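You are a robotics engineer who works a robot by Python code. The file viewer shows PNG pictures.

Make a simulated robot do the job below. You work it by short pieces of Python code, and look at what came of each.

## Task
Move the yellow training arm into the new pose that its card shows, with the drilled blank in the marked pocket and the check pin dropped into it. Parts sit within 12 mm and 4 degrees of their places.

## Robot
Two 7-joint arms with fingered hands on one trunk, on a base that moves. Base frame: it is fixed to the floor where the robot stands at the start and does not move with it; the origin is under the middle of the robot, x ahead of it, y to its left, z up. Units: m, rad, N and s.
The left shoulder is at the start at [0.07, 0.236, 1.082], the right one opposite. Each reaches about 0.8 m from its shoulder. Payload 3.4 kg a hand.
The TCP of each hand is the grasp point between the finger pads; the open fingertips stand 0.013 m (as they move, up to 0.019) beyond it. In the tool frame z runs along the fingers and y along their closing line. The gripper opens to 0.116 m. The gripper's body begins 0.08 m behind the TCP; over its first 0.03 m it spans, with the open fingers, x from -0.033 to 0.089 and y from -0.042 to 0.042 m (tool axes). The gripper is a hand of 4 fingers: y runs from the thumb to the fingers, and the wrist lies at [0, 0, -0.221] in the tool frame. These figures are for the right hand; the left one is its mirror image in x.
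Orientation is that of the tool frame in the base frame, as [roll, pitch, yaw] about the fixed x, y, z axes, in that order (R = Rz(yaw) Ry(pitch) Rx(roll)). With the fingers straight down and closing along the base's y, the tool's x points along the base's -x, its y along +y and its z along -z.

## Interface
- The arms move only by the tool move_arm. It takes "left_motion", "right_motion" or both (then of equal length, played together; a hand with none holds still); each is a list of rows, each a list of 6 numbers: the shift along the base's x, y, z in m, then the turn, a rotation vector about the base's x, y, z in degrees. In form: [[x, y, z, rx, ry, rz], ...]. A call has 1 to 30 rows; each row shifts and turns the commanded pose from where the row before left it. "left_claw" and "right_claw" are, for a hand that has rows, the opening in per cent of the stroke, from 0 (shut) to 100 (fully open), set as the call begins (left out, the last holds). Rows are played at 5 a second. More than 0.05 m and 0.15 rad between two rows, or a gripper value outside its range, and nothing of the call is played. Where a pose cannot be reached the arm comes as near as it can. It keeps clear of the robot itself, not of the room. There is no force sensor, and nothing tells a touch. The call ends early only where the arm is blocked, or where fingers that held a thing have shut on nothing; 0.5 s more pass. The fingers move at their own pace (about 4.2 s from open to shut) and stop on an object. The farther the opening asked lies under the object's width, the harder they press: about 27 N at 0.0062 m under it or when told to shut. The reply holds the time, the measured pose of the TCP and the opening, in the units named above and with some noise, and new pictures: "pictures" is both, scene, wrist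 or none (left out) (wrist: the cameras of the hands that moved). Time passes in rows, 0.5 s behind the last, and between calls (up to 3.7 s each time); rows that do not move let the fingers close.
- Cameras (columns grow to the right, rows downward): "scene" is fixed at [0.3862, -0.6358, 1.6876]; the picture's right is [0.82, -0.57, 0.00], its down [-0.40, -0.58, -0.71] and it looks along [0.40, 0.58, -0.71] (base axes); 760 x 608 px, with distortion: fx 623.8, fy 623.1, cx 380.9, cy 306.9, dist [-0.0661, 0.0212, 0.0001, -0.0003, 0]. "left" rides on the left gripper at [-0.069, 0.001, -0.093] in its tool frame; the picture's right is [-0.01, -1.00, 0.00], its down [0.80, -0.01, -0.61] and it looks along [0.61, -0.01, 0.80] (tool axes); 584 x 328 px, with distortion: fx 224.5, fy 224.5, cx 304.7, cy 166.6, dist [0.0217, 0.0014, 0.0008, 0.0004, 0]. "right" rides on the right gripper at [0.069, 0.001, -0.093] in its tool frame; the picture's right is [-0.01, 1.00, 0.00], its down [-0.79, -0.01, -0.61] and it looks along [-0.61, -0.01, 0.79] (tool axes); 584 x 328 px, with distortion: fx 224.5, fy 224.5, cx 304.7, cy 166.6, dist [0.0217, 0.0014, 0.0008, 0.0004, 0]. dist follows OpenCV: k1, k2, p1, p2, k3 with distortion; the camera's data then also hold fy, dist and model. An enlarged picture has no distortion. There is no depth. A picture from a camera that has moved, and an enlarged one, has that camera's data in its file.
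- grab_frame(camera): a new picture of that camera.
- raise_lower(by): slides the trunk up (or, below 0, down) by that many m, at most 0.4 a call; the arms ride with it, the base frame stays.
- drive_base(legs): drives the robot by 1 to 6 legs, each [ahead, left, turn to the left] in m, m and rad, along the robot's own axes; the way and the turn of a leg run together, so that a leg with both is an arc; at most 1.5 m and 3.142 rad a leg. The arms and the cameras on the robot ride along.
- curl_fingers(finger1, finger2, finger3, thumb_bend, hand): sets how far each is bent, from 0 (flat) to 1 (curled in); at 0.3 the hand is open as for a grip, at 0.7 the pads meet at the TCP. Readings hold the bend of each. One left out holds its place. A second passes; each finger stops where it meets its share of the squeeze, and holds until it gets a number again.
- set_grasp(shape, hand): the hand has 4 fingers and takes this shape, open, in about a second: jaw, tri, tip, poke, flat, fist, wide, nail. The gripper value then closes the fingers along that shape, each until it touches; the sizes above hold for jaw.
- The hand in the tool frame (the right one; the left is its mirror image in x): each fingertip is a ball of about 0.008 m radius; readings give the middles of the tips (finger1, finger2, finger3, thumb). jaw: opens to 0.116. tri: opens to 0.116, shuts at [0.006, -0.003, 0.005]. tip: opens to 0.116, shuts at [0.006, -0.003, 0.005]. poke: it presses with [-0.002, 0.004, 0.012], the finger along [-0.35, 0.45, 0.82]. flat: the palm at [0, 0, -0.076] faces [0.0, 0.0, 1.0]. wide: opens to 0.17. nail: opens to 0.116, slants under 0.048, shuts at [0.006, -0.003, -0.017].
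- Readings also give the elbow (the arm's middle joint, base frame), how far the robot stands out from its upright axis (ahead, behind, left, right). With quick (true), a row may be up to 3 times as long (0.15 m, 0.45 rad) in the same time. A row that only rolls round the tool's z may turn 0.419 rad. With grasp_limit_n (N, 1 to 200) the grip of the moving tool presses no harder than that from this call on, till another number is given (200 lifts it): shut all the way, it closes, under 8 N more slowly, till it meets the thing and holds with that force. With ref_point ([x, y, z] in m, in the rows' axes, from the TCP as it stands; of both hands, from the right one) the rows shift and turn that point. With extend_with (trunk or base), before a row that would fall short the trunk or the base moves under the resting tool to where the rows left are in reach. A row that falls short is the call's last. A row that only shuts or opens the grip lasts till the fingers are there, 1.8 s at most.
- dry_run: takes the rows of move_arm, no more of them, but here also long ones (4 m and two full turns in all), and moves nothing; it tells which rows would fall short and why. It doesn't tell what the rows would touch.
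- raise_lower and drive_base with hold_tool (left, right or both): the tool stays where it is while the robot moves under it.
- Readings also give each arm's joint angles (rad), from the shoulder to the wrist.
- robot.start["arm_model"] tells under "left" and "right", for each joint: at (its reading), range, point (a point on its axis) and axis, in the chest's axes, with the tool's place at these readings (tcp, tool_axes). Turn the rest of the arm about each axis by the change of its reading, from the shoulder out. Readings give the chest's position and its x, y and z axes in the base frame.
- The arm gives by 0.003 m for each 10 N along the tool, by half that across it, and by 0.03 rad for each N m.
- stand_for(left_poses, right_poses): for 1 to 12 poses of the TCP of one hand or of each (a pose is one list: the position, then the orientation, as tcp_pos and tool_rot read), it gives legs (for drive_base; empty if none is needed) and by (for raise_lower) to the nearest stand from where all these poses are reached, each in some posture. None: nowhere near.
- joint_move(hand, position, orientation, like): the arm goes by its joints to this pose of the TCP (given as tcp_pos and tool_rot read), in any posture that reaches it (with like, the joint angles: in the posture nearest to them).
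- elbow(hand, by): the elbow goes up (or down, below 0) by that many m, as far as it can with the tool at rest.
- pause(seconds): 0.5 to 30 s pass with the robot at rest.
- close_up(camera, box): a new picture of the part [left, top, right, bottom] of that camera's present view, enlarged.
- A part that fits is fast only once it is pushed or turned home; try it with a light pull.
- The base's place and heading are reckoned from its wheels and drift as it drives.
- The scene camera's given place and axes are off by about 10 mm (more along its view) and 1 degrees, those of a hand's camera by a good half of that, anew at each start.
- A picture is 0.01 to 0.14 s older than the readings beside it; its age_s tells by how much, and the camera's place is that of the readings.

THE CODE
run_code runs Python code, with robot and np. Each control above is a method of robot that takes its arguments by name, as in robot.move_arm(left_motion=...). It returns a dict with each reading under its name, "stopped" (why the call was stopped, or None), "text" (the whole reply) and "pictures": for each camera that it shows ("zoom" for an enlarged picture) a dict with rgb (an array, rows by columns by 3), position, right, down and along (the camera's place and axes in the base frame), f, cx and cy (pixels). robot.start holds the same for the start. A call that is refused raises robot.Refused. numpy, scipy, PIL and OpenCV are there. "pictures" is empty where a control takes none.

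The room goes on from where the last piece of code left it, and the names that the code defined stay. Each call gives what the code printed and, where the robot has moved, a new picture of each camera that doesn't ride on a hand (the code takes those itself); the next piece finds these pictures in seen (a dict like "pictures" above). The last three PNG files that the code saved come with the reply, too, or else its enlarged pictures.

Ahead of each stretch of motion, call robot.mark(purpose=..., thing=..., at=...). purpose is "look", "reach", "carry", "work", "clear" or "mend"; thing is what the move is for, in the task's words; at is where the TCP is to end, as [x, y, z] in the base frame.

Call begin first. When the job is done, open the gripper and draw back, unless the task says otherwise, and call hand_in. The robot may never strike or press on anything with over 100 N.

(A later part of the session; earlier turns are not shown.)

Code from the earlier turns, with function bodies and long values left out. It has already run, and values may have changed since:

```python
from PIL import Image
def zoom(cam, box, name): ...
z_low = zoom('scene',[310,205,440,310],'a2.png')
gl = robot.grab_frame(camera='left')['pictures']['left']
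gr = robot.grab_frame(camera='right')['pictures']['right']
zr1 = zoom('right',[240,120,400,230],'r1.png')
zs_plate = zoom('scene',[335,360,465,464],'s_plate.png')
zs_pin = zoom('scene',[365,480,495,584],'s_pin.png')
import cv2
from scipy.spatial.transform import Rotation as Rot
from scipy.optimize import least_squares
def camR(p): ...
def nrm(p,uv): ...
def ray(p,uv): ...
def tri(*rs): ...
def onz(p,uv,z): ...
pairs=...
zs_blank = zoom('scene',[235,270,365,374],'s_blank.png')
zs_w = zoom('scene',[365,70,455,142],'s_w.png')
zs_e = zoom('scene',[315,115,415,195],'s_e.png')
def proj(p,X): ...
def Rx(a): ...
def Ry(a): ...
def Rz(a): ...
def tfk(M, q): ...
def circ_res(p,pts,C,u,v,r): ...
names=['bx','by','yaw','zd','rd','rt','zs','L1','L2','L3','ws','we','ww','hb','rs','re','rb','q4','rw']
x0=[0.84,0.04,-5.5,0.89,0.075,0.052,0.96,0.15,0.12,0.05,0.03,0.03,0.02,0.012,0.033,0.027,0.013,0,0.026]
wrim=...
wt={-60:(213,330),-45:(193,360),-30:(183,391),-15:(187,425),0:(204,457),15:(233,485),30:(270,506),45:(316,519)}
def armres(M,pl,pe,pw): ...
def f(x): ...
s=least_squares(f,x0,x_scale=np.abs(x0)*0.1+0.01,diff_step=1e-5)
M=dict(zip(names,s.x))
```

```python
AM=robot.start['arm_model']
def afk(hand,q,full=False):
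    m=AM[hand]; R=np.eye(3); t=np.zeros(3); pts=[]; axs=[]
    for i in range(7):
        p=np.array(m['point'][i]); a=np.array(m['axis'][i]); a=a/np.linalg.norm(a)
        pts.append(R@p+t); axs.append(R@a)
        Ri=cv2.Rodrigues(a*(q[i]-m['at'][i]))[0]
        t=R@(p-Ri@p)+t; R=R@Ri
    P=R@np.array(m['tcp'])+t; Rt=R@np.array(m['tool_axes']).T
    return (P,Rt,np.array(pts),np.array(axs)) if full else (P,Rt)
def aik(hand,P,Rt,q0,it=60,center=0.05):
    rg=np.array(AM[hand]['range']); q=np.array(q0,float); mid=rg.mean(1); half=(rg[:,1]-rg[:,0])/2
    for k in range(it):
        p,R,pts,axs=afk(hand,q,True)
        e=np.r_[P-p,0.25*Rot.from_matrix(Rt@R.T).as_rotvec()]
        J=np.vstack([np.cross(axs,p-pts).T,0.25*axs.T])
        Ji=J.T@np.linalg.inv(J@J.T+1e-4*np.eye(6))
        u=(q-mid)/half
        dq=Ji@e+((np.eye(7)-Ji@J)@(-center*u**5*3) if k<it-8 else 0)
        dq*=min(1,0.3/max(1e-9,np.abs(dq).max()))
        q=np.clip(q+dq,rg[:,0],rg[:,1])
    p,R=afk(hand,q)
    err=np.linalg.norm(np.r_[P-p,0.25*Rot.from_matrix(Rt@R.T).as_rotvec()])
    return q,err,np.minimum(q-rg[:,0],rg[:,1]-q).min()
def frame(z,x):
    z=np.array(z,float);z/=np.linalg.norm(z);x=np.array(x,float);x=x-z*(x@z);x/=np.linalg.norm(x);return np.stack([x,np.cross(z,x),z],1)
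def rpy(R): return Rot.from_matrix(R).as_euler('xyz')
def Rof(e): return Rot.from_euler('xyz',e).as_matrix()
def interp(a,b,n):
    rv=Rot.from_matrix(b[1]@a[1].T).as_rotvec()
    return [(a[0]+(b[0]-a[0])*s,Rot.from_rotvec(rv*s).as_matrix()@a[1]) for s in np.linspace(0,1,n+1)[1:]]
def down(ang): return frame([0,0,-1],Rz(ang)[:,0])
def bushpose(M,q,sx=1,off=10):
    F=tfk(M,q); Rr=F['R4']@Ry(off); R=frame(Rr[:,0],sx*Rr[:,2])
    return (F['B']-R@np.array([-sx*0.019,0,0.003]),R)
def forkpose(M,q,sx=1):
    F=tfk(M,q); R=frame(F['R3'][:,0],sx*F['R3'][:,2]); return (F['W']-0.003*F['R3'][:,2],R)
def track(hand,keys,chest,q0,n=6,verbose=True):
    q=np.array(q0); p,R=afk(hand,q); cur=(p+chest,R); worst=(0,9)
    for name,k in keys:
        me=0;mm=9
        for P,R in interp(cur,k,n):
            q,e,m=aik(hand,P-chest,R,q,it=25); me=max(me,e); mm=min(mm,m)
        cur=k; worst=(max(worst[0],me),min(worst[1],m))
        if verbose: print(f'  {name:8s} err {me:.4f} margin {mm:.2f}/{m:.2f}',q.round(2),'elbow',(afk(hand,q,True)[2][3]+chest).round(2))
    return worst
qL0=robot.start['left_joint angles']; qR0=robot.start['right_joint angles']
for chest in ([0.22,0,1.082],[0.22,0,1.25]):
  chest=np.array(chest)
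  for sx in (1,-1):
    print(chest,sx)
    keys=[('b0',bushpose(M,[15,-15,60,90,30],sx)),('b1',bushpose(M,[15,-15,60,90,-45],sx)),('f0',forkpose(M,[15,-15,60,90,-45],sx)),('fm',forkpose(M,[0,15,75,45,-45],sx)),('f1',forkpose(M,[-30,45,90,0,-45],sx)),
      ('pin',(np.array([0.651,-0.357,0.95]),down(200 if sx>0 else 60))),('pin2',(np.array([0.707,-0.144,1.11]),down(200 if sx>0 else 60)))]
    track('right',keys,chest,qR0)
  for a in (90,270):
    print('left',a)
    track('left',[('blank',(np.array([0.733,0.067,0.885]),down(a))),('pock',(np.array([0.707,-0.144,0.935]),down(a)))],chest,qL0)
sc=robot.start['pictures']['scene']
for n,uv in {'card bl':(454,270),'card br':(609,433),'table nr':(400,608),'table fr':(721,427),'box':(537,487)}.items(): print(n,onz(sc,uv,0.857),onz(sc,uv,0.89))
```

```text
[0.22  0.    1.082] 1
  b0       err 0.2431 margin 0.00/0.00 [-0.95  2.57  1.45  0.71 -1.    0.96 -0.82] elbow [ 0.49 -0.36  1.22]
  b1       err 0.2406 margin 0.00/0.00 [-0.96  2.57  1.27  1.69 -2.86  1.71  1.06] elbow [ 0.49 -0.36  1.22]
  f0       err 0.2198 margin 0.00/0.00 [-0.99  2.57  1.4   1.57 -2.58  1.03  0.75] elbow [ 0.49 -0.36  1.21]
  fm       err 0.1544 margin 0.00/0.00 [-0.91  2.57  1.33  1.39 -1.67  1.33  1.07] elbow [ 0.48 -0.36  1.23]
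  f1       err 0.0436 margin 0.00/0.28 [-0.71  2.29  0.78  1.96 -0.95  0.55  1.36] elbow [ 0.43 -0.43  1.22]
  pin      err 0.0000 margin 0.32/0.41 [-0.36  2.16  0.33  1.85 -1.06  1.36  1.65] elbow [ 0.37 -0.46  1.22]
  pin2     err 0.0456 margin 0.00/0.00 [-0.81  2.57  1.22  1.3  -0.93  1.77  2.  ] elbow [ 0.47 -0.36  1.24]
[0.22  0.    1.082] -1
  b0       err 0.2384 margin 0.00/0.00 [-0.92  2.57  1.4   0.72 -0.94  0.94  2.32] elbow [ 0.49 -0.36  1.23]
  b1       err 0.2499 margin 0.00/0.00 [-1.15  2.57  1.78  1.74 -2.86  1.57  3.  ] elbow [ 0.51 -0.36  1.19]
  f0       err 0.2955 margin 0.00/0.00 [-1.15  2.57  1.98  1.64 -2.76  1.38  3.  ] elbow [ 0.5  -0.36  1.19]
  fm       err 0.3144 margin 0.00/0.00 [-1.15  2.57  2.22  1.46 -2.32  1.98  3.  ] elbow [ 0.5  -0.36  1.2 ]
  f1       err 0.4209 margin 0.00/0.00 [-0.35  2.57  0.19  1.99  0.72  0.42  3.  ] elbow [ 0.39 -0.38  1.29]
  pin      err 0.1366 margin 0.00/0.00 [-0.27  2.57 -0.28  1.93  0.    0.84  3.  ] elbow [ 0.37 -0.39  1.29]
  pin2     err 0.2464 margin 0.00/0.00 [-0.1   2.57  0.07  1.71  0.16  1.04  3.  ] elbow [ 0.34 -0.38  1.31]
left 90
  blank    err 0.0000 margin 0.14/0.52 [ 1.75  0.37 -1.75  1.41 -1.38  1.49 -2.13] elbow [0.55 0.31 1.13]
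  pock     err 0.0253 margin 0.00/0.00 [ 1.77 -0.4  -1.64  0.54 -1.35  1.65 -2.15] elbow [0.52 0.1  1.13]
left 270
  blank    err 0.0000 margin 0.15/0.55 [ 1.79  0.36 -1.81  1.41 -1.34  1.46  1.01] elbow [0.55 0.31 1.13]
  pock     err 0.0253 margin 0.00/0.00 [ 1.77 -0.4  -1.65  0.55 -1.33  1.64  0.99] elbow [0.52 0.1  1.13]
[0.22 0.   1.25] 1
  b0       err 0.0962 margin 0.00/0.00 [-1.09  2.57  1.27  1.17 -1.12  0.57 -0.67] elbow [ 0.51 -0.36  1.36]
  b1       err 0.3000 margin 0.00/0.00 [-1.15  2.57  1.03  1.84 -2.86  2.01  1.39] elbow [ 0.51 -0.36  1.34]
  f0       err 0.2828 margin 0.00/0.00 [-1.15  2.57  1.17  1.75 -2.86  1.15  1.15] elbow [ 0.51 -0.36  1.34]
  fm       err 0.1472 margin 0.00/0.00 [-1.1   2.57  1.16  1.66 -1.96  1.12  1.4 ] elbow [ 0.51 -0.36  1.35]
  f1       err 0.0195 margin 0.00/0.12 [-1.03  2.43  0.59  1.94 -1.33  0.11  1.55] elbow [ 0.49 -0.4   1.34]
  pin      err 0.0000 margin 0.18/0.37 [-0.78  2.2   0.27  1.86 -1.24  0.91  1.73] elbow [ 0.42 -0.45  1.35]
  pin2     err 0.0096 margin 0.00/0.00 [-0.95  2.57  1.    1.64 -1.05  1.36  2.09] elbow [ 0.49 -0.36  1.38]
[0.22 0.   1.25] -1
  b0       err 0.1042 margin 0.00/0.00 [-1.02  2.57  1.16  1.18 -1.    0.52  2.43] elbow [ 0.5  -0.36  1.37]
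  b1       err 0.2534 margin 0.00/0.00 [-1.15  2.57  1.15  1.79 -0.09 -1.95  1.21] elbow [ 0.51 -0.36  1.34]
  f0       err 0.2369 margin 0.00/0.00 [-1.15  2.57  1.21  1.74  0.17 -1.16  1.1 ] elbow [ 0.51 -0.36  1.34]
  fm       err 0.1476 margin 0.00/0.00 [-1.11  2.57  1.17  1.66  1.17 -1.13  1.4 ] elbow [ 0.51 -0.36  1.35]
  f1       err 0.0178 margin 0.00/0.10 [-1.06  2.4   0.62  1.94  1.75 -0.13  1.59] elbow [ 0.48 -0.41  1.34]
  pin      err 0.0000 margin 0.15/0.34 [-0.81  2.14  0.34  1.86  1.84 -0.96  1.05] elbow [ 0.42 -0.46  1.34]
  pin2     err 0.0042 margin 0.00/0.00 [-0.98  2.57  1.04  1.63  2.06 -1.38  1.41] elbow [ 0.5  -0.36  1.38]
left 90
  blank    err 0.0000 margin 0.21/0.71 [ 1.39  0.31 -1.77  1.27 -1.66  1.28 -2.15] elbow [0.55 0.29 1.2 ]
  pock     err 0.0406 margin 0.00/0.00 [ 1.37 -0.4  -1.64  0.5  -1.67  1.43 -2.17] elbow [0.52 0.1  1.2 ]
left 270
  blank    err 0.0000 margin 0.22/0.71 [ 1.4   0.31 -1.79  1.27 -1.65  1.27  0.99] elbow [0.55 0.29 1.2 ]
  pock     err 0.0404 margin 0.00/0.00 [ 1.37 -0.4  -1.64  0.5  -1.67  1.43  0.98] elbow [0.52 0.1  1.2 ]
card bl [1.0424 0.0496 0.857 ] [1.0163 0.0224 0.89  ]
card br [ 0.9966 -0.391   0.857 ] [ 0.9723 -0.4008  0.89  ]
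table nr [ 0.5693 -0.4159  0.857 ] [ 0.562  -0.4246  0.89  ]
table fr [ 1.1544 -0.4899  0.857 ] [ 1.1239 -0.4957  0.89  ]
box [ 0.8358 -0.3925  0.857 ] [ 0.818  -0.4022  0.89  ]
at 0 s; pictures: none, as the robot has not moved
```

```python
import itertools,time
def tochest(k,b):
    Rb=Rz(b[2]); return (Rb.T@(k[0]-np.array([b[0],b[1],b[3]])),Rb.T@k[1])
def mkkeys(sx=1,ab=180,ap=200):
    return [('blank',(np.array([0.733,0.067,0.885]),down(ab))),('pock',(np.array([0.707,-0.144,0.935]),down(ab))),
      ('b0',bushpose(M,[15,-15,60,90,30],sx,25)),('b1',bushpose(M,[15,-15,60,90,-45],sx,25)),('f0',forkpose(M,[15,-15,60,90,-45],sx)),('fm',forkpose(M,[0,15,75,45,-45],sx)),('f1',forkpose(M,[-30,45,90,0,-45],sx)),
      ('pin',(np.array([0.651,-0.357,0.95]),down(ap))),('pin2',(np.array([0.707,-0.144,1.11]),down(ap)))]
keys=mkkeys()
r=robot.stand_for(right_poses=[list(map(float,np.r_[k[0],rpy(k[1])])) for n,k in keys]); print(r['text'])
print('base front',onz(gl,(323,90),0.25),onz(gl,(280,125),0.25),onz(gl,(366,125),0.25), 'leg',onz(gr,(284,62),0.0))
rng=np.random.default_rng(0); rg=np.array(AM['right']['range'])
b=(0.25,0.0,25,1.25)
for n,k in keys:
    kk=tochest(k,b); sol=[]
    for i in range(14):
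        q,e,m=aik('right',*kk,rng.uniform(rg[:,0],rg[:,1]),it=80)
        if e<1e-3 and not any(np.abs(q-s[1]).max()<0.5 for s in sol): sol.append((m,q))
    print(n)
    for m,q in sorted(sol,key=lambda s:-s[0])[:4]: print('   ',round(m,2),q.round(2))
```

```text
legs: [[0.3, 0.075, 0.0]]
by: 0.2
base front [0.2655 0.0072 0.25  ] [0.0911 0.2103 0.25  ] [ 0.0943 -0.2159  0.25  ] leg [ 0.6052 -0.3874  0.    ]
blank
    0.32 [ 0.78  0.56 -1.    1.65  0.93 -1.69 -0.27]
    0.12 [ 0.81  0.57 -1.04  1.65 -2.18  1.67  2.88]
pock
    0.31 [ 0.29  1.39 -0.56  2.2   1.28 -1.47 -0.41]
    0.31 [-0.63  1.99  0.16  2.2   1.57 -0.97 -0.34]
    0.29 [ 0.17  1.34 -0.42  2.2  -1.89  1.51  2.71]
    0.24 [ 1.2   1.47 -1.52  2.2  -1.79  1.34  2.76]
b0
    0.92 [ 1.88  1.18 -1.4   1.54 -1.35  1.09 -0.63]
    0.51 [-0.57  2.06  0.82  1.54  2.18 -0.83  2.37]
    0.49 [ 1.83  1.17 -1.33  1.54  1.77 -1.1   2.51]
    0.43 [-0.43  2.13  0.61  1.54 -0.79  0.76 -0.85]
b1
    0.16 [ 1.66  1.04 -1.68  2.35 -0.22 -1.84 -2.34]
    0.16 [ 0.25 -0.18 -0.19  2.35 -0.94 -0.9   2.72]
    0.16 [ 0.37  0.25 -0.33  2.35  2.28  1.22 -0.14]
    0.01 [-0.55  2.56  0.51  2.35 -2.79  1.79  1.52]
f0
    0.26 [ 0.37 -0.14 -0.1   2.25 -0.48 -1.08  2.49]
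    0.02 [-0.61  2.42  0.56  2.25 -2.84  1.35  1.37]
fm
    0.27 [ 1.74  1.35 -1.55  2.24  0.94 -1.57 -1.75]
    0.27 [ 1.66  1.34 -1.47  2.24 -2.21  1.58  1.39]
    0.27 [ 1.26  1.31 -1.04  2.24  0.87 -1.65 -1.81]
    0.27 [-0.29  2.11  0.35  2.24 -1.98  1.18  1.62]
f1
    0.1 [ 1.07  1.87 -1.53  2.42 -1.96  0.4   1.77]
    0.1 [-0.07  2.18 -0.62  2.42 -0.72 -0.15  0.82]
    0.1 [ 0.11  2.06 -0.73  2.42  0.26 -0.11 -0.24]
    0.1 [ 0.65  1.9  -1.16  2.42  1.1  -0.29 -1.22]
pin
    0.28 [ 1.85 -0.03  1.99  2.23 -1.55 -1.08  2.65]
    0.28 [ 1.08  2.2  -1.58  2.23  1.55 -1.08 -1.45]
    0.28 [ 1.95  0.02  2.03  2.23  1.53  0.98 -0.49]
    0.21 [-0.91  0.67  1.01  2.23 -2.04  1.8   1.51]
pin2
    0.3 [ 0.02  2.15  0.04  2.22 -1.05  1.29  2.23]
    0.3 [-0.01  1.97  0.15  2.22  1.97 -1.44 -0.83]
    0.2 [ 1.4   1.47 -1.11  2.22 -1.41  1.81  2.42]
    0.16 [ 1.13  1.45 -0.83  2.22  1.72 -1.84 -0.72]
at 0 s; pictures: scene
```

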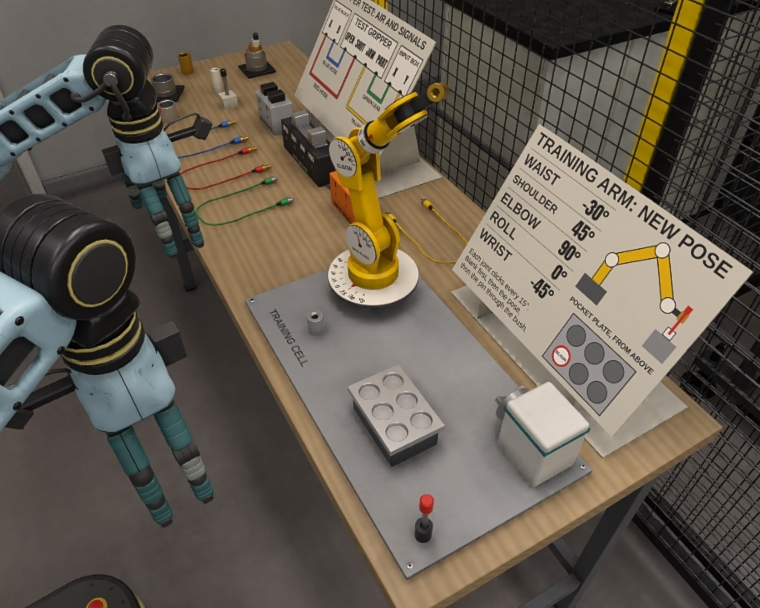

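```python
def track2(keys,b,q0,n=4,verbose=False,hand='right'):
    q=np.array(q0); cur=afk(hand,q); ms=[];es=[]
    for name,k in keys:
        kk=tochest(k,b); me=0
        for P,R in interp(cur,kk,n):
            q,e,m=aik(hand,P,R,q,it=16,center=0.1); me=max(me,e)
        cur=kk; ms.append(m); es.append(me)
        if verbose: print(f'  {name:8s} err {me:.4f} margin {m:.2f}',q.round(2),'elbow',(Rz(b[2])@afk(hand,q,True)[2][3]+[b[0],b[1],b[3]]).round(2))
    return max(es),min(ms)
t0=time.time(); out=[]
keys=mkkeys(1,200,220)
for b in itertools.product((0.13,0.18,0.23),(-0.06,0.02,0.1),(20,35),(1.17,1.28)):
    e,m=track2(keys,b,qR0); out.append((round(e,4),round(m,2),b))
    if time.time()-t0>50: break
out.sort(key=lambda o:o[0]*10-o[1]); print(len(out)); 
for o in out[:10]: print(o)
track2(keys,out[0][2],qR0,verbose=True)
```

```text
36
(np.float64(0.0), np.float64(0.03), (0.18, 0.02, 35, 1.17))
(np.float64(0.0016), np.float64(0.04), (0.18, 0.1, 35, 1.28))
(np.float64(0.0004), np.float64(0.0), (0.23, 0.02, 35, 1.17))
(np.float64(0.0026), np.float64(0.0), (0.13, 0.02, 35, 1.17))
(np.float64(0.0054), np.float64(0.0), (0.23, 0.1, 20, 1.17))
(np.float64(0.0145), np.float64(0.0), (0.18, -0.06, 35, 1.17))
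(np.float64(0.0148), np.float64(0.0), (0.23, -0.06, 35, 1.17))
(np.float64(0.0177), np.float64(0.0), (0.18, 0.1, 20, 1.17))
(np.float64(0.0444), np.float64(0.0), (0.23, 0.1, 35, 1.17))
(np.float64(0.0559), np.float64(0.0), (0.13, -0.06, 35, 1.17))
  blank    err 0.0000 margin 0.12 [-0.95  2.45  0.49  1.72 -1.1   0.93  2.44] elbow [ 0.62 -0.16  1.28]
  pock     err 0.0000 margin 0.41 [ 0.2   2.07 -0.54  2.1  -1.26  1.08  2.1 ] elbow [ 0.51 -0.34  1.29]
  b0       err 0.0000 margin 0.44 [-0.41  2.13  0.66  1.06 -0.75  1.11 -1.02] elbow [ 0.57 -0.27  1.31]
  b1       err 0.0000 margin 0.03 [-0.05  2.31  0.13  2.28 -2.83  1.47  1.28] elbow [ 0.52 -0.28  1.36]
  f0       err 0.0000 margin 0.11 [-0.14  2.14  0.23  2.14 -2.75  1.08  1.06] elbow [ 0.54 -0.29  1.32]
  fm       err 0.0000 margin 0.49 [ 0.26  2.01 -0.05  2.03 -1.81  1.26  1.22] elbow [ 0.51 -0.34  1.29]
  f1       err 0.0000 margin 0.23 [ 1.1   2.18 -1.33  2.28 -1.16  0.54  1.15] elbow [ 0.41 -0.4   1.24]
  pin      err 0.0000 margin 0.17 [ 0.99  2.4  -1.39  2.01 -1.27  1.2   1.08] elbow [ 0.37 -0.39  1.27]
  pin2     err 0.0000 margin 0.42 [ 0.41  2.14 -0.24  1.94 -1.    1.58  1.67] elbow [ 0.48 -0.34  1.31]
at 0 s; pictures: none, as the robot has not moved
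```

```python
def mkkeys(ab=187,ap=215,o0=35,o1=35):
    return [('blank',(np.array([0.733,0.067,0.885]),down(ab))),('pock',(np.array([0.707,-0.144,0.935]),down(ab))),
      ('b0',bushpose(M,[15,-15,60,90,30],1,o0)),('b1',bushpose(M,[15,-15,60,90,-45],1,o1)),('f0',forkpose(M,[15,-15,60,90,-45],1)),('fm',forkpose(M,[0,15,75,45,-45],1)),('f1',forkpose(M,[-30,45,90,0,-45],1)),
      ('f1b',(forkpose(M,[-30,45,90,0,-45],1)[0]-0.05*forkpose(M,[-30,45,90,0,-45],1)[1][:,2]+[0,0,0.03],forkpose(M,[-30,45,90,0,-45],1)[1])),
      ('pin',(np.array([0.665,-0.347,0.95]),down(ap))),('pin1',(np.array([0.665,-0.347,1.02]),down(ap))),('pin2',(np.array([0.72,-0.134,1.11]),down(ap)))]
t0=time.time(); out=[]
keys=mkkeys()
for b in itertools.product((0.16,0.19,0.22),(0.03,0.07,0.11),(30,37),(1.17,1.22)):
    e,m=track2(keys,b,qR0); out.append((round(float(e),4),round(float(m),2),b))
out.sort(key=lambda o:o[0]*10-o[1]); print(len(out),time.time()-t0)
for o in out[:12]: print(o)
track2(keys,out[0][2],qR0,verbose=True)
```

```text
36 10.060780048370361
(0.0, 0.05, (0.19, 0.11, 37, 1.17))
(0.0, 0.05, (0.22, 0.11, 30, 1.17))
(0.0, 0.03, (0.19, 0.03, 30, 1.17))
(0.0, 0.03, (0.19, 0.07, 30, 1.17))
(0.0, 0.03, (0.19, 0.07, 37, 1.17))
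(0.0, 0.03, (0.22, 0.03, 30, 1.17))
(0.0, 0.01, (0.16, 0.03, 37, 1.17))
(0.0, 0.01, (0.19, 0.11, 30, 1.17))
(0.0027, 0.0, (0.22, 0.03, 30, 1.22))
(0.004, 0.01, (0.22, 0.03, 37, 1.17))
(0.0032, 0.0, (0.19, 0.03, 37, 1.17))
(0.0042, 0.0, (0.16, 0.07, 37, 1.17))
  blank    err 0.0000 margin 0.35 [-0.6   2.21  0.11  1.97 -1.21  0.88  2.59] elbow [ 0.61 -0.14  1.29]
  pock     err 0.0000 margin 0.30 [ 0.49  2.27 -1.01  2.09 -1.16  0.98  1.99] elbow [ 0.47 -0.25  1.32]
  b0       err 0.0000 margin 0.14 [ 1.96  1.01 -0.68  0.61 -1.79  1.86 -1.2 ] elbow [ 0.63 -0.13  1.25]
  b1       err 0.0000 margin 0.06 [ 1.38  1.99 -0.99  2.41 -2.81  1.07  0.62] elbow [ 0.47 -0.3   1.2 ]
  f0       err 0.0000 margin 0.10 [ 1.33  1.83 -1.03  2.29 -2.76  0.99  0.56] elbow [ 0.52 -0.28  1.2 ]
  fm       err 0.0000 margin 0.44 [ 1.14  2.02 -0.81  2.07 -1.84  1.3   0.93] elbow [ 0.47 -0.29  1.23]
  f1       err 0.0000 margin 0.14 [ 1.49  2.42 -1.6   2.16 -1.03  0.85  0.78] elbow [ 0.36 -0.31  1.18]
  f1b      err 0.0000 margin 0.05 [ 1.6   2.51 -1.41  2.14 -0.99  1.13  0.82] elbow [ 0.33 -0.31  1.17]
  pin      err 0.0000 margin 0.15 [ 1.12  2.41 -1.52  1.74 -1.28  1.28  0.89] elbow [ 0.37 -0.3   1.25]
  pin1     err 0.0000 margin 0.09 [ 1.03  2.47 -1.33  1.71 -1.17  1.41  0.86] elbow [ 0.37 -0.29  1.28]
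  pin2     err 0.0000 margin 0.32 [ 0.73  2.25 -0.63  1.9  -1.04  1.61  1.5 ] elbow [ 0.45 -0.27  1.3 ]
at 0 s; pictures: none, as the robot has not moved
```

```python
robot.mark(purpose='reach',thing='drilled blank',at=[0.733,0.067,0.885])
r=robot.raise_lower(by=0.09); print(r['stopped'])
th=np.radians(33); A=np.array([[np.sin(th),-(1-np.cos(th))],[1-np.cos(th),np.sin(th)]])/th
v=np.linalg.solve(A,[0.19,0.06])
r=robot.drive_base(legs=[[float(v[0]),float(v[1]),float(th)]]); print(r['text'])
ST=r
g1=robot.grab_frame(camera='right'); print(g1.keys()); g1=g1['pictures']['right']
Image.fromarray(g1['rgb']).resize((1168,656),Image.LANCZOS).save('g1.png')
```

```text
None
t: 4.2
left_tcp_pos: [0.5924, 0.439, 1.2573]
left_tool_rot: [3.14, -0.001, -2.557]
left_finger_gap: 0.1161
left_shape: jaw
left_bend: [0.3, 0.3, 0.3, 0.3]
left_fingertips: [[-0.0189, 0.0662, 0.0056], [0.0189, 0.0662, 0.0049], [0.0185, -0.0659, 0.0054], [-0.0193, -0.0662, 0.005]]
left_joint angles: [2.244, 0.003, -1.89, 0.508, -0.965, 2.009, -1.04]
left_elbow: [0.3242, 0.3986, 1.3338]
right_tcp_pos: [0.6729, 0.0493, 1.2982]
right_tool_rot: [3.141, -0.001, -2.559]
right_finger_gap: 0.1159
right_shape: jaw
right_bend: [0.3, 0.3, 0.3, 0.3]
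right_fingertips: [[0.0188, 0.0661, 0.0051], [-0.0192, 0.0656, 0.0056], [-0.0193, -0.0663, 0.005], [0.0191, -0.0659, 0.0056]]
right_joint angles: [-0.119, 2.555, 0.588, 1.442, -0.581, 1.885, 1.993]
right_elbow: [0.5026, -0.1799, 1.4039]
trunk travel left (down, up): [-0.678, 0.262]
robot x, y, heading: [0.1941, 0.0597, 0.585]
stands out: [0.633, 0.263, 0.295, 0.45]
chest position: [0.1997, 0.0658, 1.1705]
chest axes: [[0.8343, 0.5513, -0.0036], [-0.5513, 0.8343, 0.0006], [0.0033, 0.0015, 1.0]]
dict_keys(['stopped', 'text', 'taken', 'pictures'])
at 4 s; pictures: scene, g1.png
```

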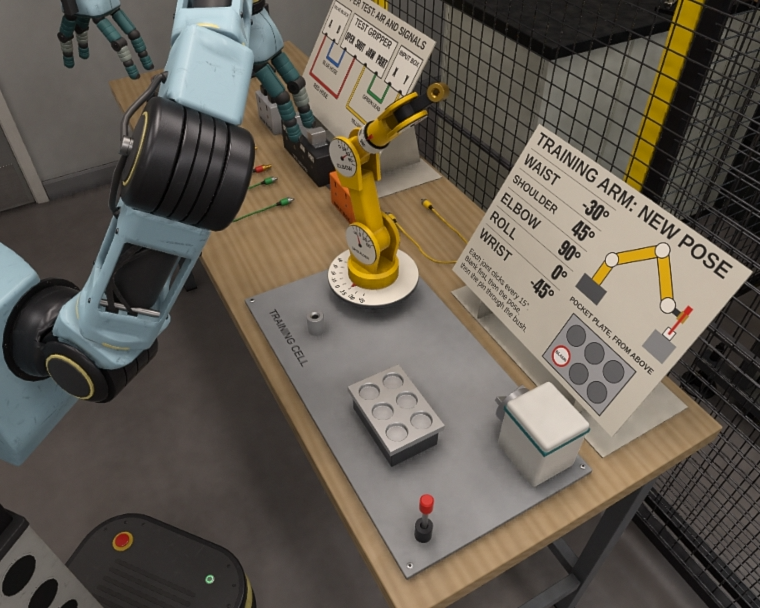

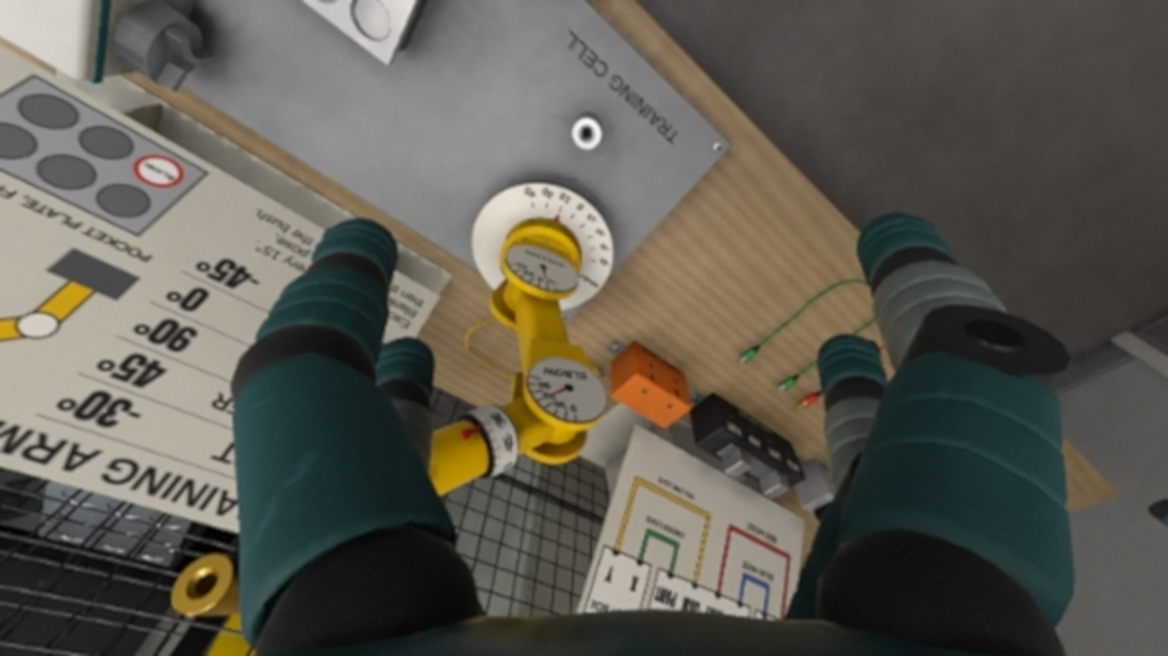

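```python
def zq(cam,box): return robot.close_up(camera=cam, box=[float(b) for b in box])['pictures']['zoom']
def show(ps,name,s=2):
    a=np.vstack([p['rgb'] for p in ps]); Image.fromarray(a).resize((a.shape[1]*s,a.shape[0]*s),Image.LANCZOS).save(name)
def zat(cam,uv,w=100):
    W,H=(760,608) if cam=='scene' else (584,328); h=w*H/W
    l=np.clip(uv[0]-w/2,0,W-w); t=np.clip(uv[1]-h/2,0,H-h); return zq(cam,[l,t,l+w,t+h])
v1a=zat('right',(322,72),110); v1b=zat('right',(272,120),110)
v1c=zat('right',(265,205),110); v1d=zat('right',(102,292),100)
v1e=zat('right',(185,20),100)
show([v1a,v1b],'v1.png'); show([v1c,v1d],'v2.png'); show([v1e],'v3.png')
print({k:v for k,v in v1a.items() if k!='rgb'},{k:v for k,v in v1e.items() if k!='rgb'})
ST1=ST
```

```text
{'position': array([0.6156, 0.0118, 1.3905]), 'right': array([-0.5415,  0.8407,  0.0029]), 'down': array([0.6703, 0.4296, 0.605 ]), 'along': array([ 0.5073,  0.3295, -0.7962]), 'f': 1195.8, 'cx': 200.5, 'cy': 665.0, 'age_s': 0.126} {'position': array([0.6156, 0.0118, 1.3905]), 'right': array([-0.5415,  0.8407,  0.0029]), 'down': array([0.6703, 0.4296, 0.605 ]), 'along': array([ 0.5073,  0.3295, -0.7962]), 'f': 1316.0, 'cx': 983.4, 'cy': 964.7, 'age_s': 0.126}
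at 4 s; pictures: v1.png, v2.png, v3.png
```

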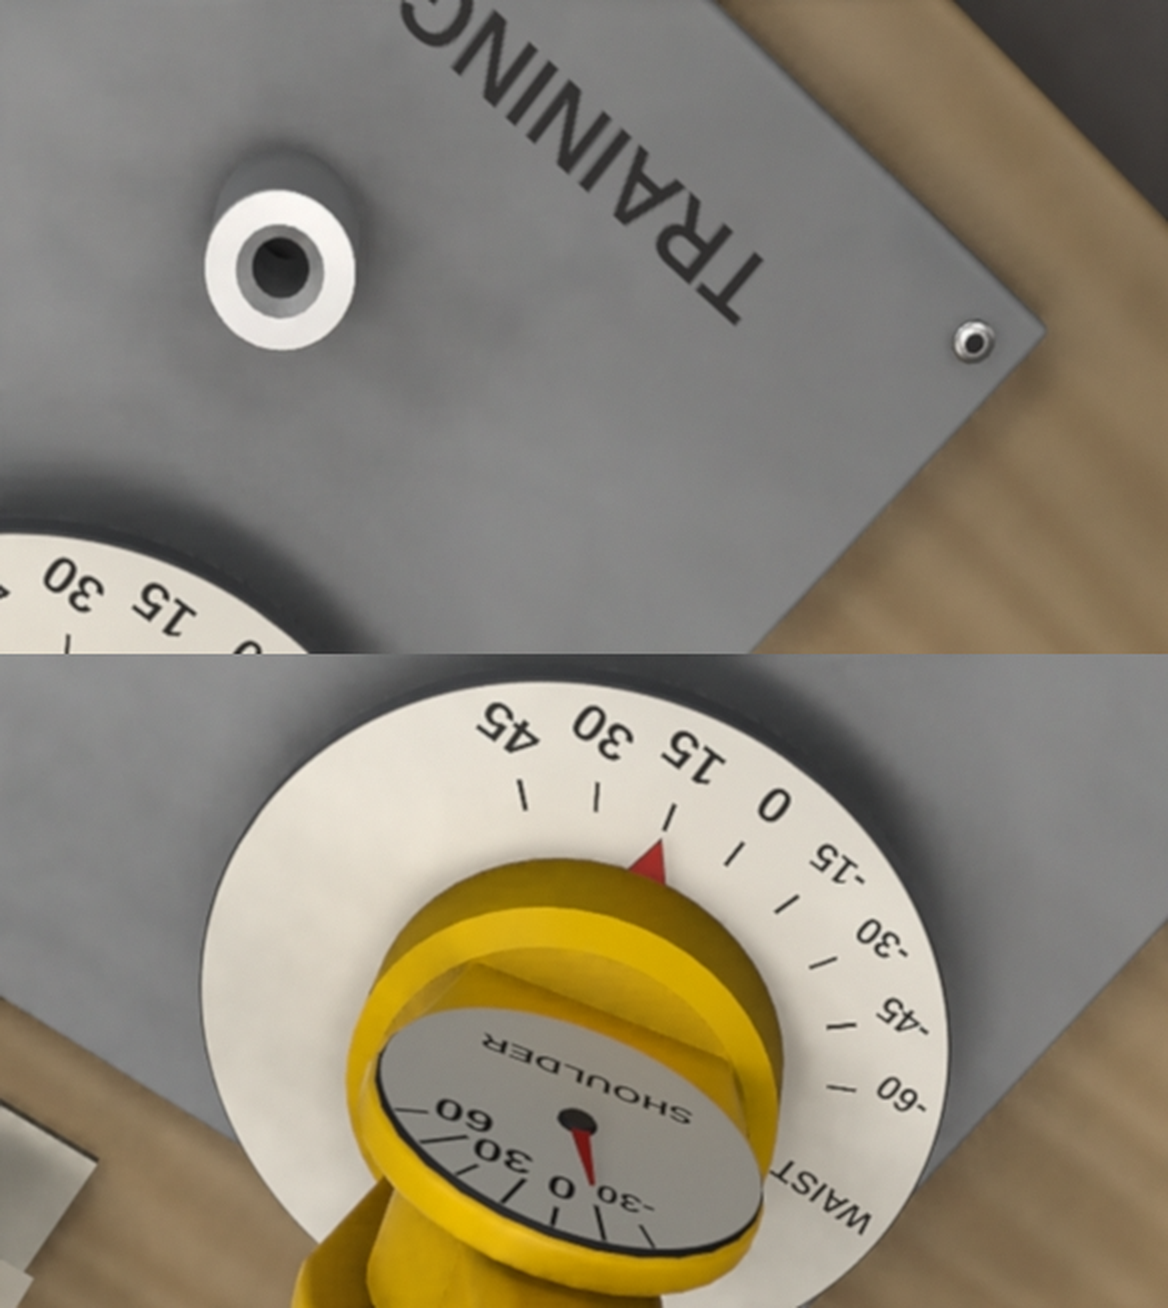

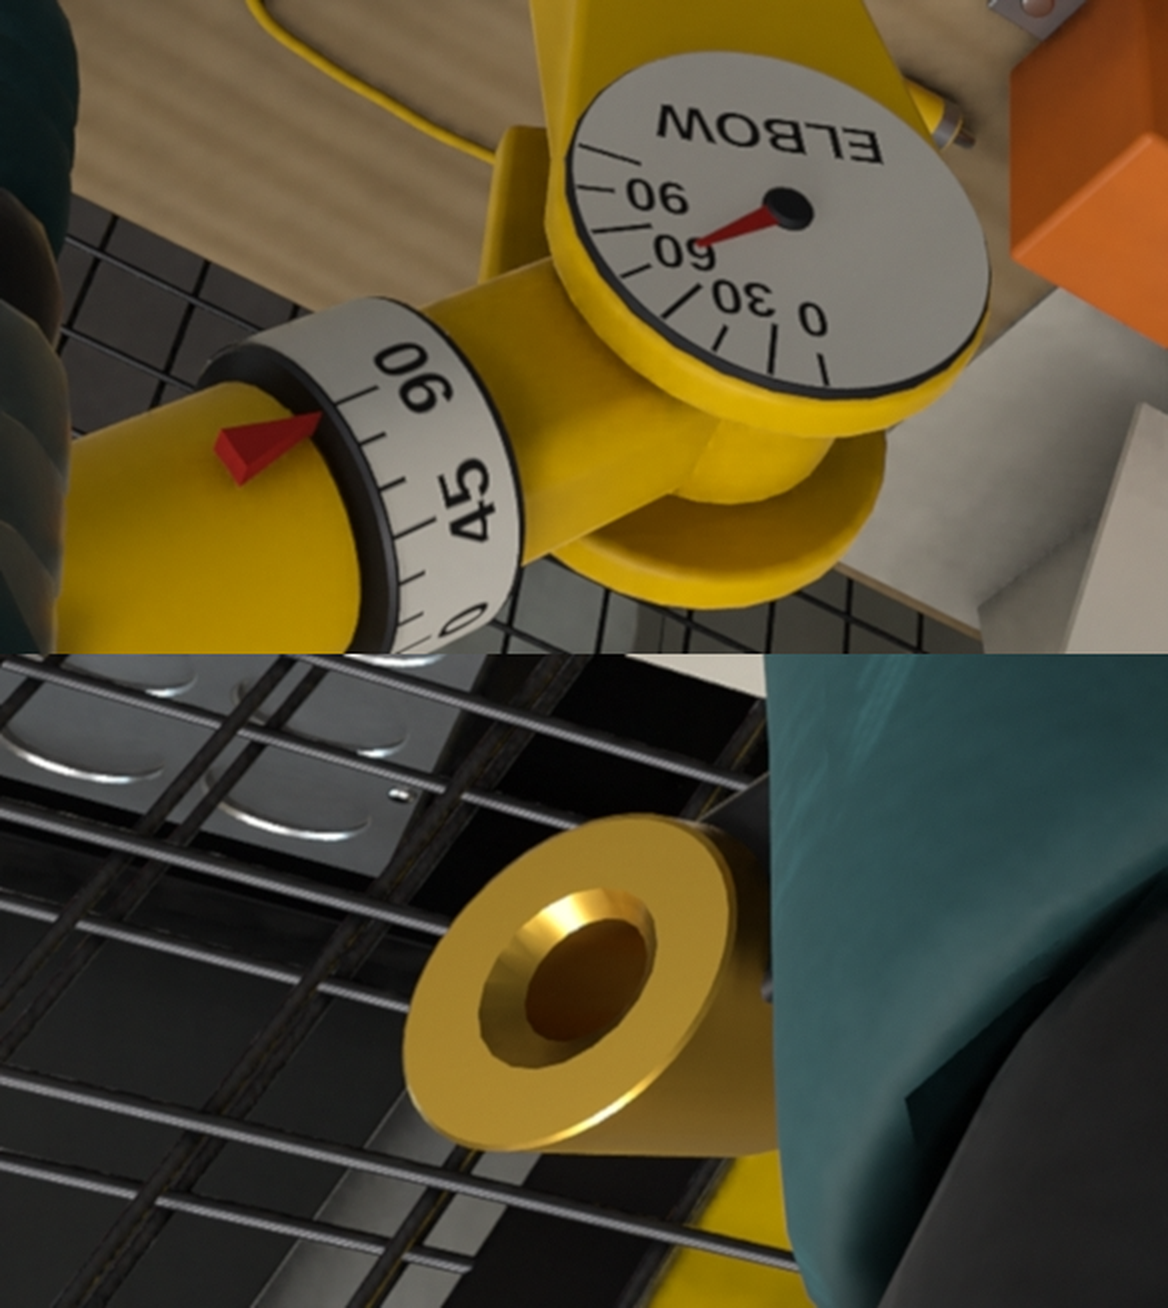

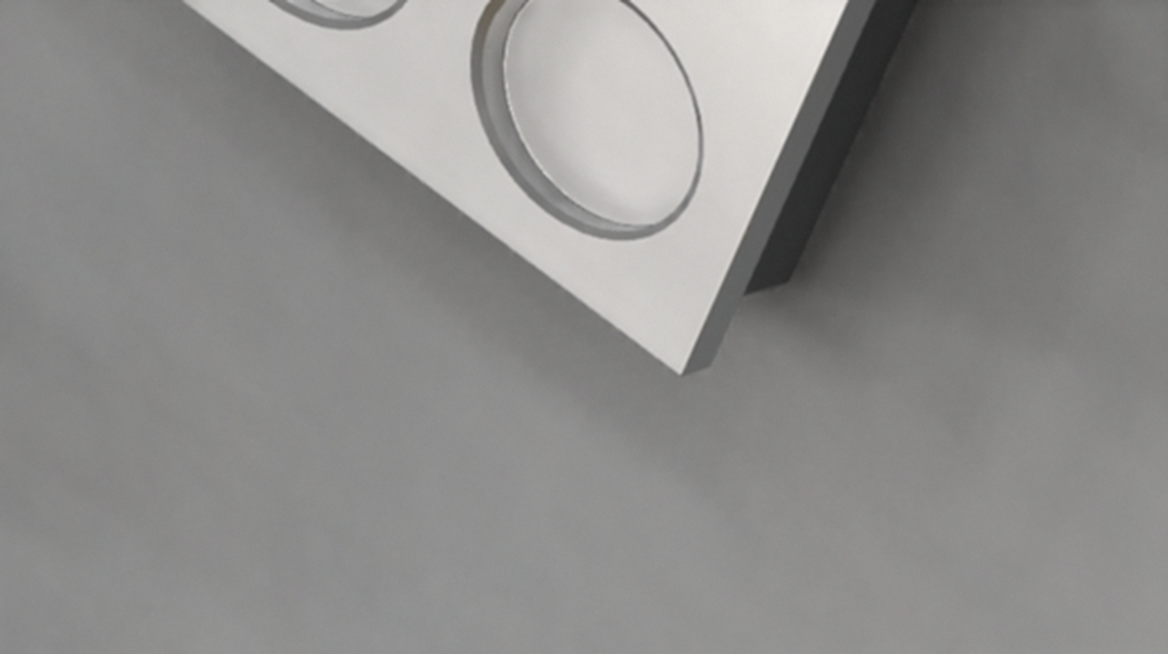

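```python
def tcp(r=None):
    r=r or ST; return np.array(r['right_tcp_pos'],float),Rof(r['right_tool_rot'])
def overlay_tips(p,r=None,s=2):
    r=r or ST; P,R=tcp(r); im=cv2.resize(p['rgb'],None,fx=s,fy=s,interpolation=cv2.INTER_CUBIC)
    im=np.clip(255*(im/255.)**0.7,0,255).astype(np.uint8)
    for t in r['right_fingertips']:
        C=P+R@np.array(t); d=C-p['position']; Fr=frame(d,[0.3,0.5,0.8]); a=np.linspace(0,2*np.pi,40)
        uv=proj(p,C+0.008*(np.outer(np.cos(a),Fr[:,0])+np.outer(np.sin(a),Fr[:,1])))
        cv2.polylines(im,[((uv+0.5)*s-0.5).round().astype(np.int32)],True,(255,0,0),1)
    return im
fa=zq('right',[110,100,290,201]); fb=zq('right',[350,100,530,201])
Image.fromarray(np.vstack([overlay_tips(fa),overlay_tips(fb)])).save('tips.png')
P,R=tcp()
for p in (fa,fb): print((proj(p,P+np.array(ST['right_fingertips'])@R.T)+0.5)*2-0.5, p['f'])
print(R.T@(fa['position']-P), R.T@camR(fa))
fs=zat('scene',(280,105),130); Image.fromarray(overlay_tips(fs,s=1)).save('tips_s.png'); print(proj(fs,P+np.array(ST['right_fingertips'])@R.T))
```

```text
[[2151.6215  160.7126]
 [1989.5967  542.9676]
 [ 520.6716  561.9639]
 [ 366.1082  172.6446]] 728.4
[[  620.961    160.0889]
 [  458.8027   542.6588]
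 [-1011.3324   561.6708]
 [-1166.0231   172.0307]] 729.0
[ 0.0686  0.0003 -0.0922] [[-0.0104 -0.7956 -0.6058]
 [ 0.9999 -0.0097 -0.0044]
 [-0.0023 -0.6058  0.7956]]
[[-36.0383 403.7854]
 [ 56.8019 331.4813]
 [565.405  434.1589]
 [485.1829 518.7078]]
at 4 s; pictures: tips.png, tips_s.png
```

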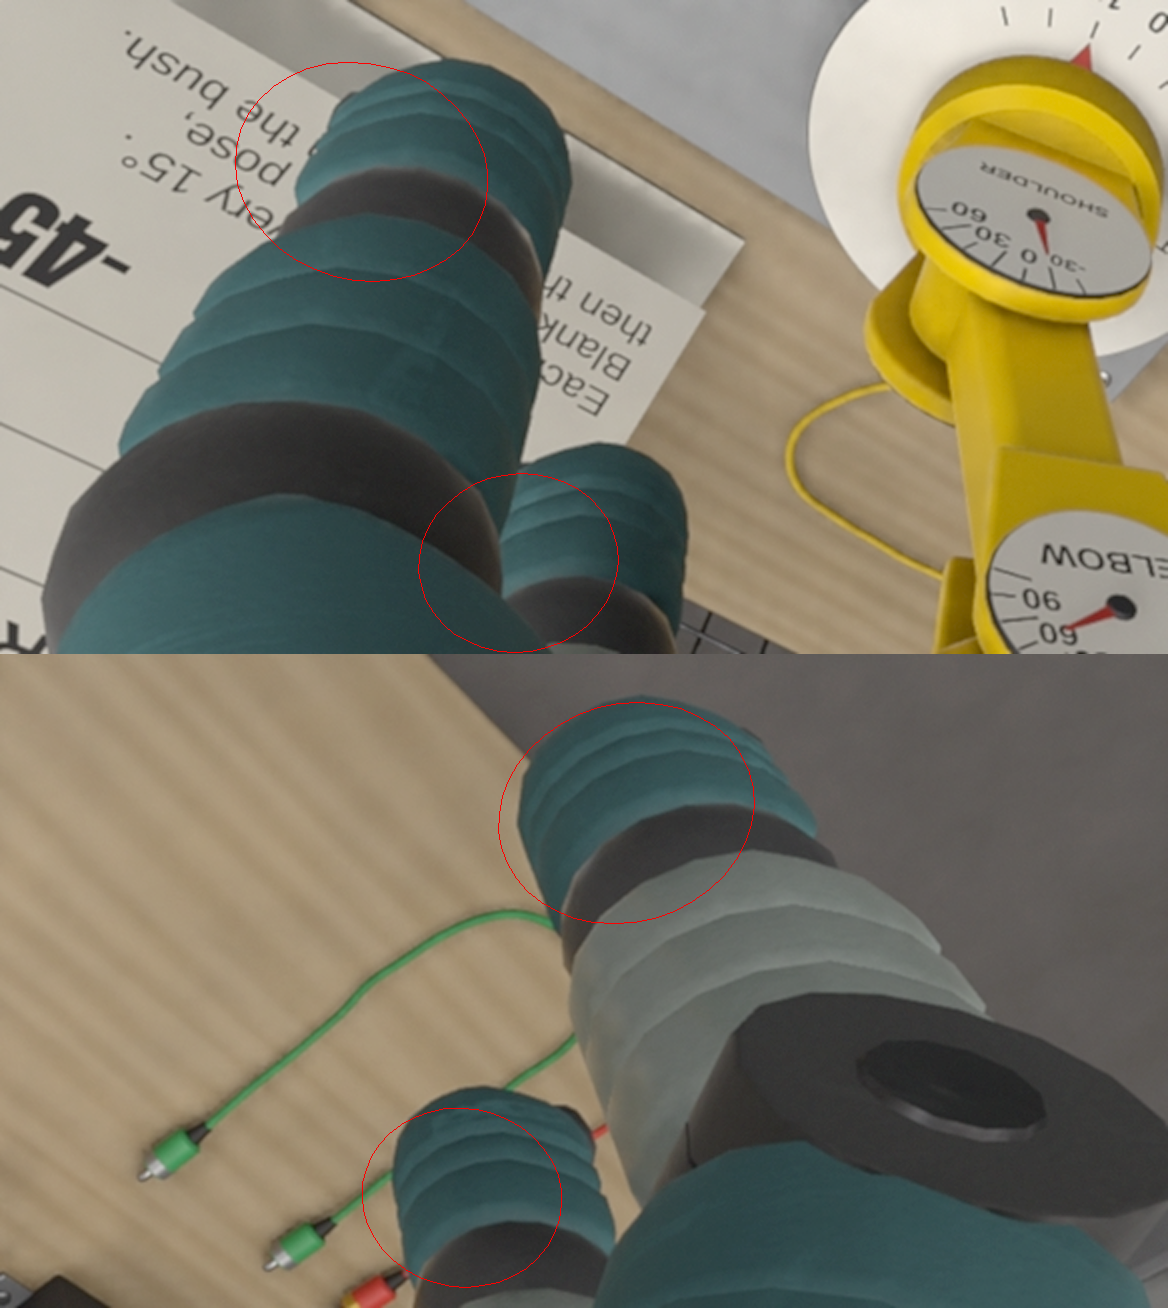

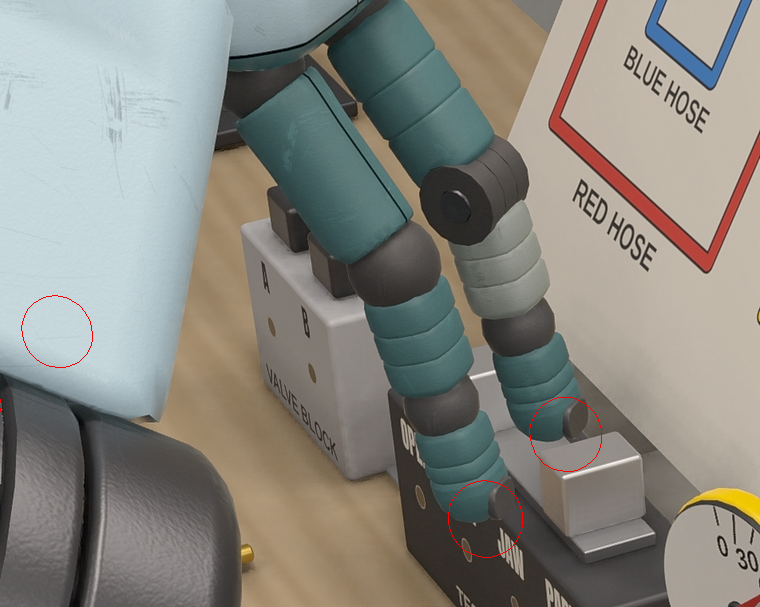

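```python
def px(u,v,row=0,s=2): return ((u+0.5)/s-0.5,(v-654*row+0.5)/s-0.5)
OBS=[]  # name, kind, pic, uv, sigma px
def ob(n,k,p,uv,s=1.0): OBS.append((n,k,{a:b for a,b in p.items() if a!='rgb'},np.array(uv,float),s))
for k,(a,b) in pairs.items(): ob(k,'s',zs_plate,a,1.5); ob(k,'h0',zr1,b,1.2)
for k,(a,b) in {'screw':((263,494),(113,87)),'pintop':((360,114),(132,211))}.items(): ob(k,'s',zs_pin,a,1.5); ob(k,'h0',zr1,b,1.2)
ob('blank','s',zs_blank,(468,265),1.5); ob('blank','h',v1a,px(280,269),1.5)
ob('screw2','s',zs_blank,(101,175),1.5); ob('screw2','h',v1a,px(974,343),1.5)
ob('T1','s',zs_blank,(232,228),2); ob('T1','h',v1a,px(741,322),2)
ob('c_fl','h',v1e,px(682,374),1.5)
for a,uv in {45:(522,795),30:(597,797),15:(669,817),0:(734,853),-15:(786,904),-30:(823,963),-45:(841,1026),-60:(841,1088)}.items():
    ob(f'wt{a}','s',z_low,wt[a],2); ob(f'wt{a}','h',v1b,px(*uv,1),2)
ob('shub','s',z_low,(294,235),1.5); ob('shub','h',v1b,px(576,1120,1),1.5)
ob('ehub','s',zs_e,(205,329),2); ob('ehub','h',v1c,px(789,206),1.5)
ob('bush','s',zs_w,(590,191),2); ob('bush','h',v1d,px(568,978,1),2)
ob('rtip','s',zs_e,(395,188),2); ob('rtip','h',v1c,px(323,412),2)
def corr(p,c,kind):
    p=dict(p); R=camR(p); o=np.array(p['position'],float)
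    d=c[:6] if kind=='s' else c[6:12]
    o=o+R@d[:3]; R=R@cv2.Rodrigues(np.array(d[3:6]))[0]
    if kind=='h0':
        Rd=Rz(np.degrees(c[14])); o=Rd@o+[c[12],c[13],0]; R=Rd@R
    p.update(position=o,right=R[:,0],down=R[:,1],along=R[:,2]); return p
def tipedges(p,st,i):
    P,R=tcp(st); C=P+R@np.array(st['right_fingertips'][i]); d=C-p['position']; Fr=frame(d,[0.3,0.5,0.8]); a=np.linspace(0,2*np.pi,90)
    uv=(proj(p,C+0.0082*(np.outer(np.cos(a),Fr[:,0])+np.outer(np.sin(a),Fr[:,1])))+0.5)*2-0.5
    return uv[:,0].min(),uv[:,0].max(),uv[:,1].min()
def BA(extra=None,verbose=True):
    global CAL,PT
    nm=sorted({o[0] for o in OBS}); 
    X0=[tri(*[ray(o[2],o[3]) for o in OBS if o[0]==n])[0] for n in nm]
    def f(x):
        c=x[:15]; X=dict(zip(nm,x[15:].reshape(-1,3))); r=[]
        for n,k,p,uv,s in OBS: r+=list((proj(corr(p,c,k),X[n])[0]-uv)/s)
        r+=list(c/np.array([.009,.009,.013,.013,.013,.013,.004,.004,.005,.007,.007,.007,.005,.005,.01]))
        A,B=corr(fa,c,'h'),corr(fb,c,'h')
        ln,lf,rn,rf=tipedges(A,ST1,3),tipedges(A,ST1,2),tipedges(B,ST1,0),tipedges(B,ST1,1)
        r+=[((ln[1]-571)+(rn[0]-519))/2/5,((lf[1]-688)+(rf[0]-394))/2/5,((ln[1]-571)-(rn[0]-519))/2/10,((lf[1]-688)-(rf[0]-394))/2/10]
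        r+=[(ln[2]-59)/14,(lf[2]-443)/14,(rn[2]-41)/14,(rf[2]-433)/14]
        zs=np.array([X[k][2] for k in pairs]); r+=list((zs-zs.mean())/0.0003)
        zs=np.array([X[f'wt{a}'][2] for a in wt]); r+=list((zs-zs.mean())/0.0003)
        r.append((X['screw'][2]-X['screw2'][2])/0.0005)
        if extra: r+=extra(c,X)
        return np.array(r)
    x0=np.r_[np.zeros(15),np.ravel(X0)]
    s=least_squares(f,x0,x_scale=0.005,max_nfev=8)
    CAL=s.x[:15]; PT=dict(zip(nm,s.x[15:].reshape(-1,3)))
    sd=np.sqrt(np.diag(np.linalg.inv(s.jac.T@s.jac)))
    print('cost',s.cost,'cal',CAL,'sd',sd[:15]); 
    for i,n in enumerate(nm):
        if not n.startswith('wt') or n=='wt0': print(n,PT[n],sd[15+3*i:18+3*i])
    print([(o[0],o[1],s.fun[2*i:2*i+2].round(1)) for i,o in enumerate(OBS) if np.abs(s.fun[2*i:2*i+2]).max()>1.8], s.fun[2*len(OBS)+15:2*len(OBS)+23])
t0=time.time(); BA(); print(time.time()-t0)
def refit():
    global M
    pl,pe,pw=[corr(p,CAL,'s') for p in (z_low,zs_e,zs_w)]
    def f(x):
        m=dict(zip(names,x)); r=armres(m,pl,pe,pw); F=tfk(m,[15,-15,60,90,m['q4']])
        r+=list((F['S']-F['R0'][:,1]*m['ws']-PT['shub'])/0.001)+list((F['E']-F['R0'][:,1]*m['we']-PT['ehub'])/0.001)+list((F['B']-F['R4'][:,0]*m['hb']-PT['bush'])/0.001)
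        r.append((m['zd']-PT['wt0'][2])/0.001); r.append((m['q4']-30)/0.5)
        return np.array(r)
    x=np.array([M[n] for n in names]); s=least_squares(f,x,x_scale=np.abs(x)*0.1+0.01,diff_step=1e-5)
    M=dict(zip(names,map(float,s.x))); print(s.cost,{k:round(v,4) for k,v in M.items()}); print('goal bush',tfk(M,[-30,45,90,0,-45])['B'],'pocket',PT['p_nl'])
refit()
```

```text
cost 5.860581776527324 cal [-0.0035  0.0058 -0.0031 -0.0046  0.0078  0.006  -0.0037  0.0021 -0.0041  0.0042 -0.0046 -0.0026  0.0024  0.0016 -0.002 ] sd [0.0045 0.0045 0.0078 0.005  0.0046 0.0047 0.0007 0.0008 0.0012 0.0041 0.0044 0.0042 0.0033 0.0035 0.0048]
T1 [0.692  0.1415 0.857 ] [0.0022 0.0019 0.0062]
blank [0.728  0.0498 0.8956] [0.0022 0.0015 0.0055]
bush [ 0.9034 -0.0311  1.2951] [0.0034 0.0012 0.0019]
c_fl [ 0.7737 -0.1353  0.9124] [0.0025 0.0026 0.0049]
c_fr [ 0.7593 -0.2688  0.9124] [0.0028 0.0037 0.0049]
c_nl [ 0.6824 -0.1259  0.9125] [0.002  0.0025 0.0049]
c_nr [ 0.668  -0.2592  0.9125] [0.0024 0.0036 0.0049]
ehub [0.8369 0.1118 1.1436] [0.0028 0.0015 0.0034]
p_fl [ 0.7464 -0.1575  0.9125] [0.0025 0.0028 0.0049]
p_fm [ 0.7418 -0.1994  0.9124] [0.0025 0.0031 0.0049]
p_fr [ 0.7373 -0.2414  0.9125] [0.0026 0.0035 0.0049]
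p_nl [ 0.7044 -0.1531  0.9124] [0.0022 0.0027 0.0049]
p_nm [ 0.6999 -0.195   0.9124] [0.0023 0.0031 0.0049]
p_nr [ 0.6954 -0.2369  0.9124] [0.0024 0.0034 0.0049]
pintop [ 0.6472 -0.3647  0.9585] [0.0026 0.0045 0.0047]
rtip [0.8509 0.0587 1.1978] [0.0029 0.0012 0.0028]
screw [ 0.6059 -0.389   0.8592] [0.0029 0.0049 0.006 ]
screw2 [0.6681 0.1854 0.8592] [0.0021 0.0019 0.006 ]
shub [0.8403 0.0699 0.9877] [0.0028 0.0015 0.0047]
wt0 [0.8107 0.0811 0.9029] [0.0027 0.0016 0.0055]
[] [ 0.6828 -0.9486 -0.1041  0.1785 -0.5842  0.6318 -0.0774  0.2572]
2.0799293518066406
23.531451321955803 {'bx': 0.8716, 'by': 0.0751, 'yaw': -6.0966, 'zd': 0.9026, 'rd': 0.0849, 'rt': 0.061, 'zs': 0.9877, 'L1': 0.1609, 'L2': 0.1587, 'L3': 0.0562, 'ws': 0.0319, 'we': 0.0283, 'ww': 0.0199, 'hb': 0.0159, 'rs': 0.0378, 're': 0.0316, 'rb': -0.012, 'q4': 29.9843, 'rw': 0.0274}
goal bush [ 0.7054 -0.1529  0.9893] pocket [ 0.7044 -0.1531  0.9124]
at 4 s; pictures: none, as the robot has not moved
```

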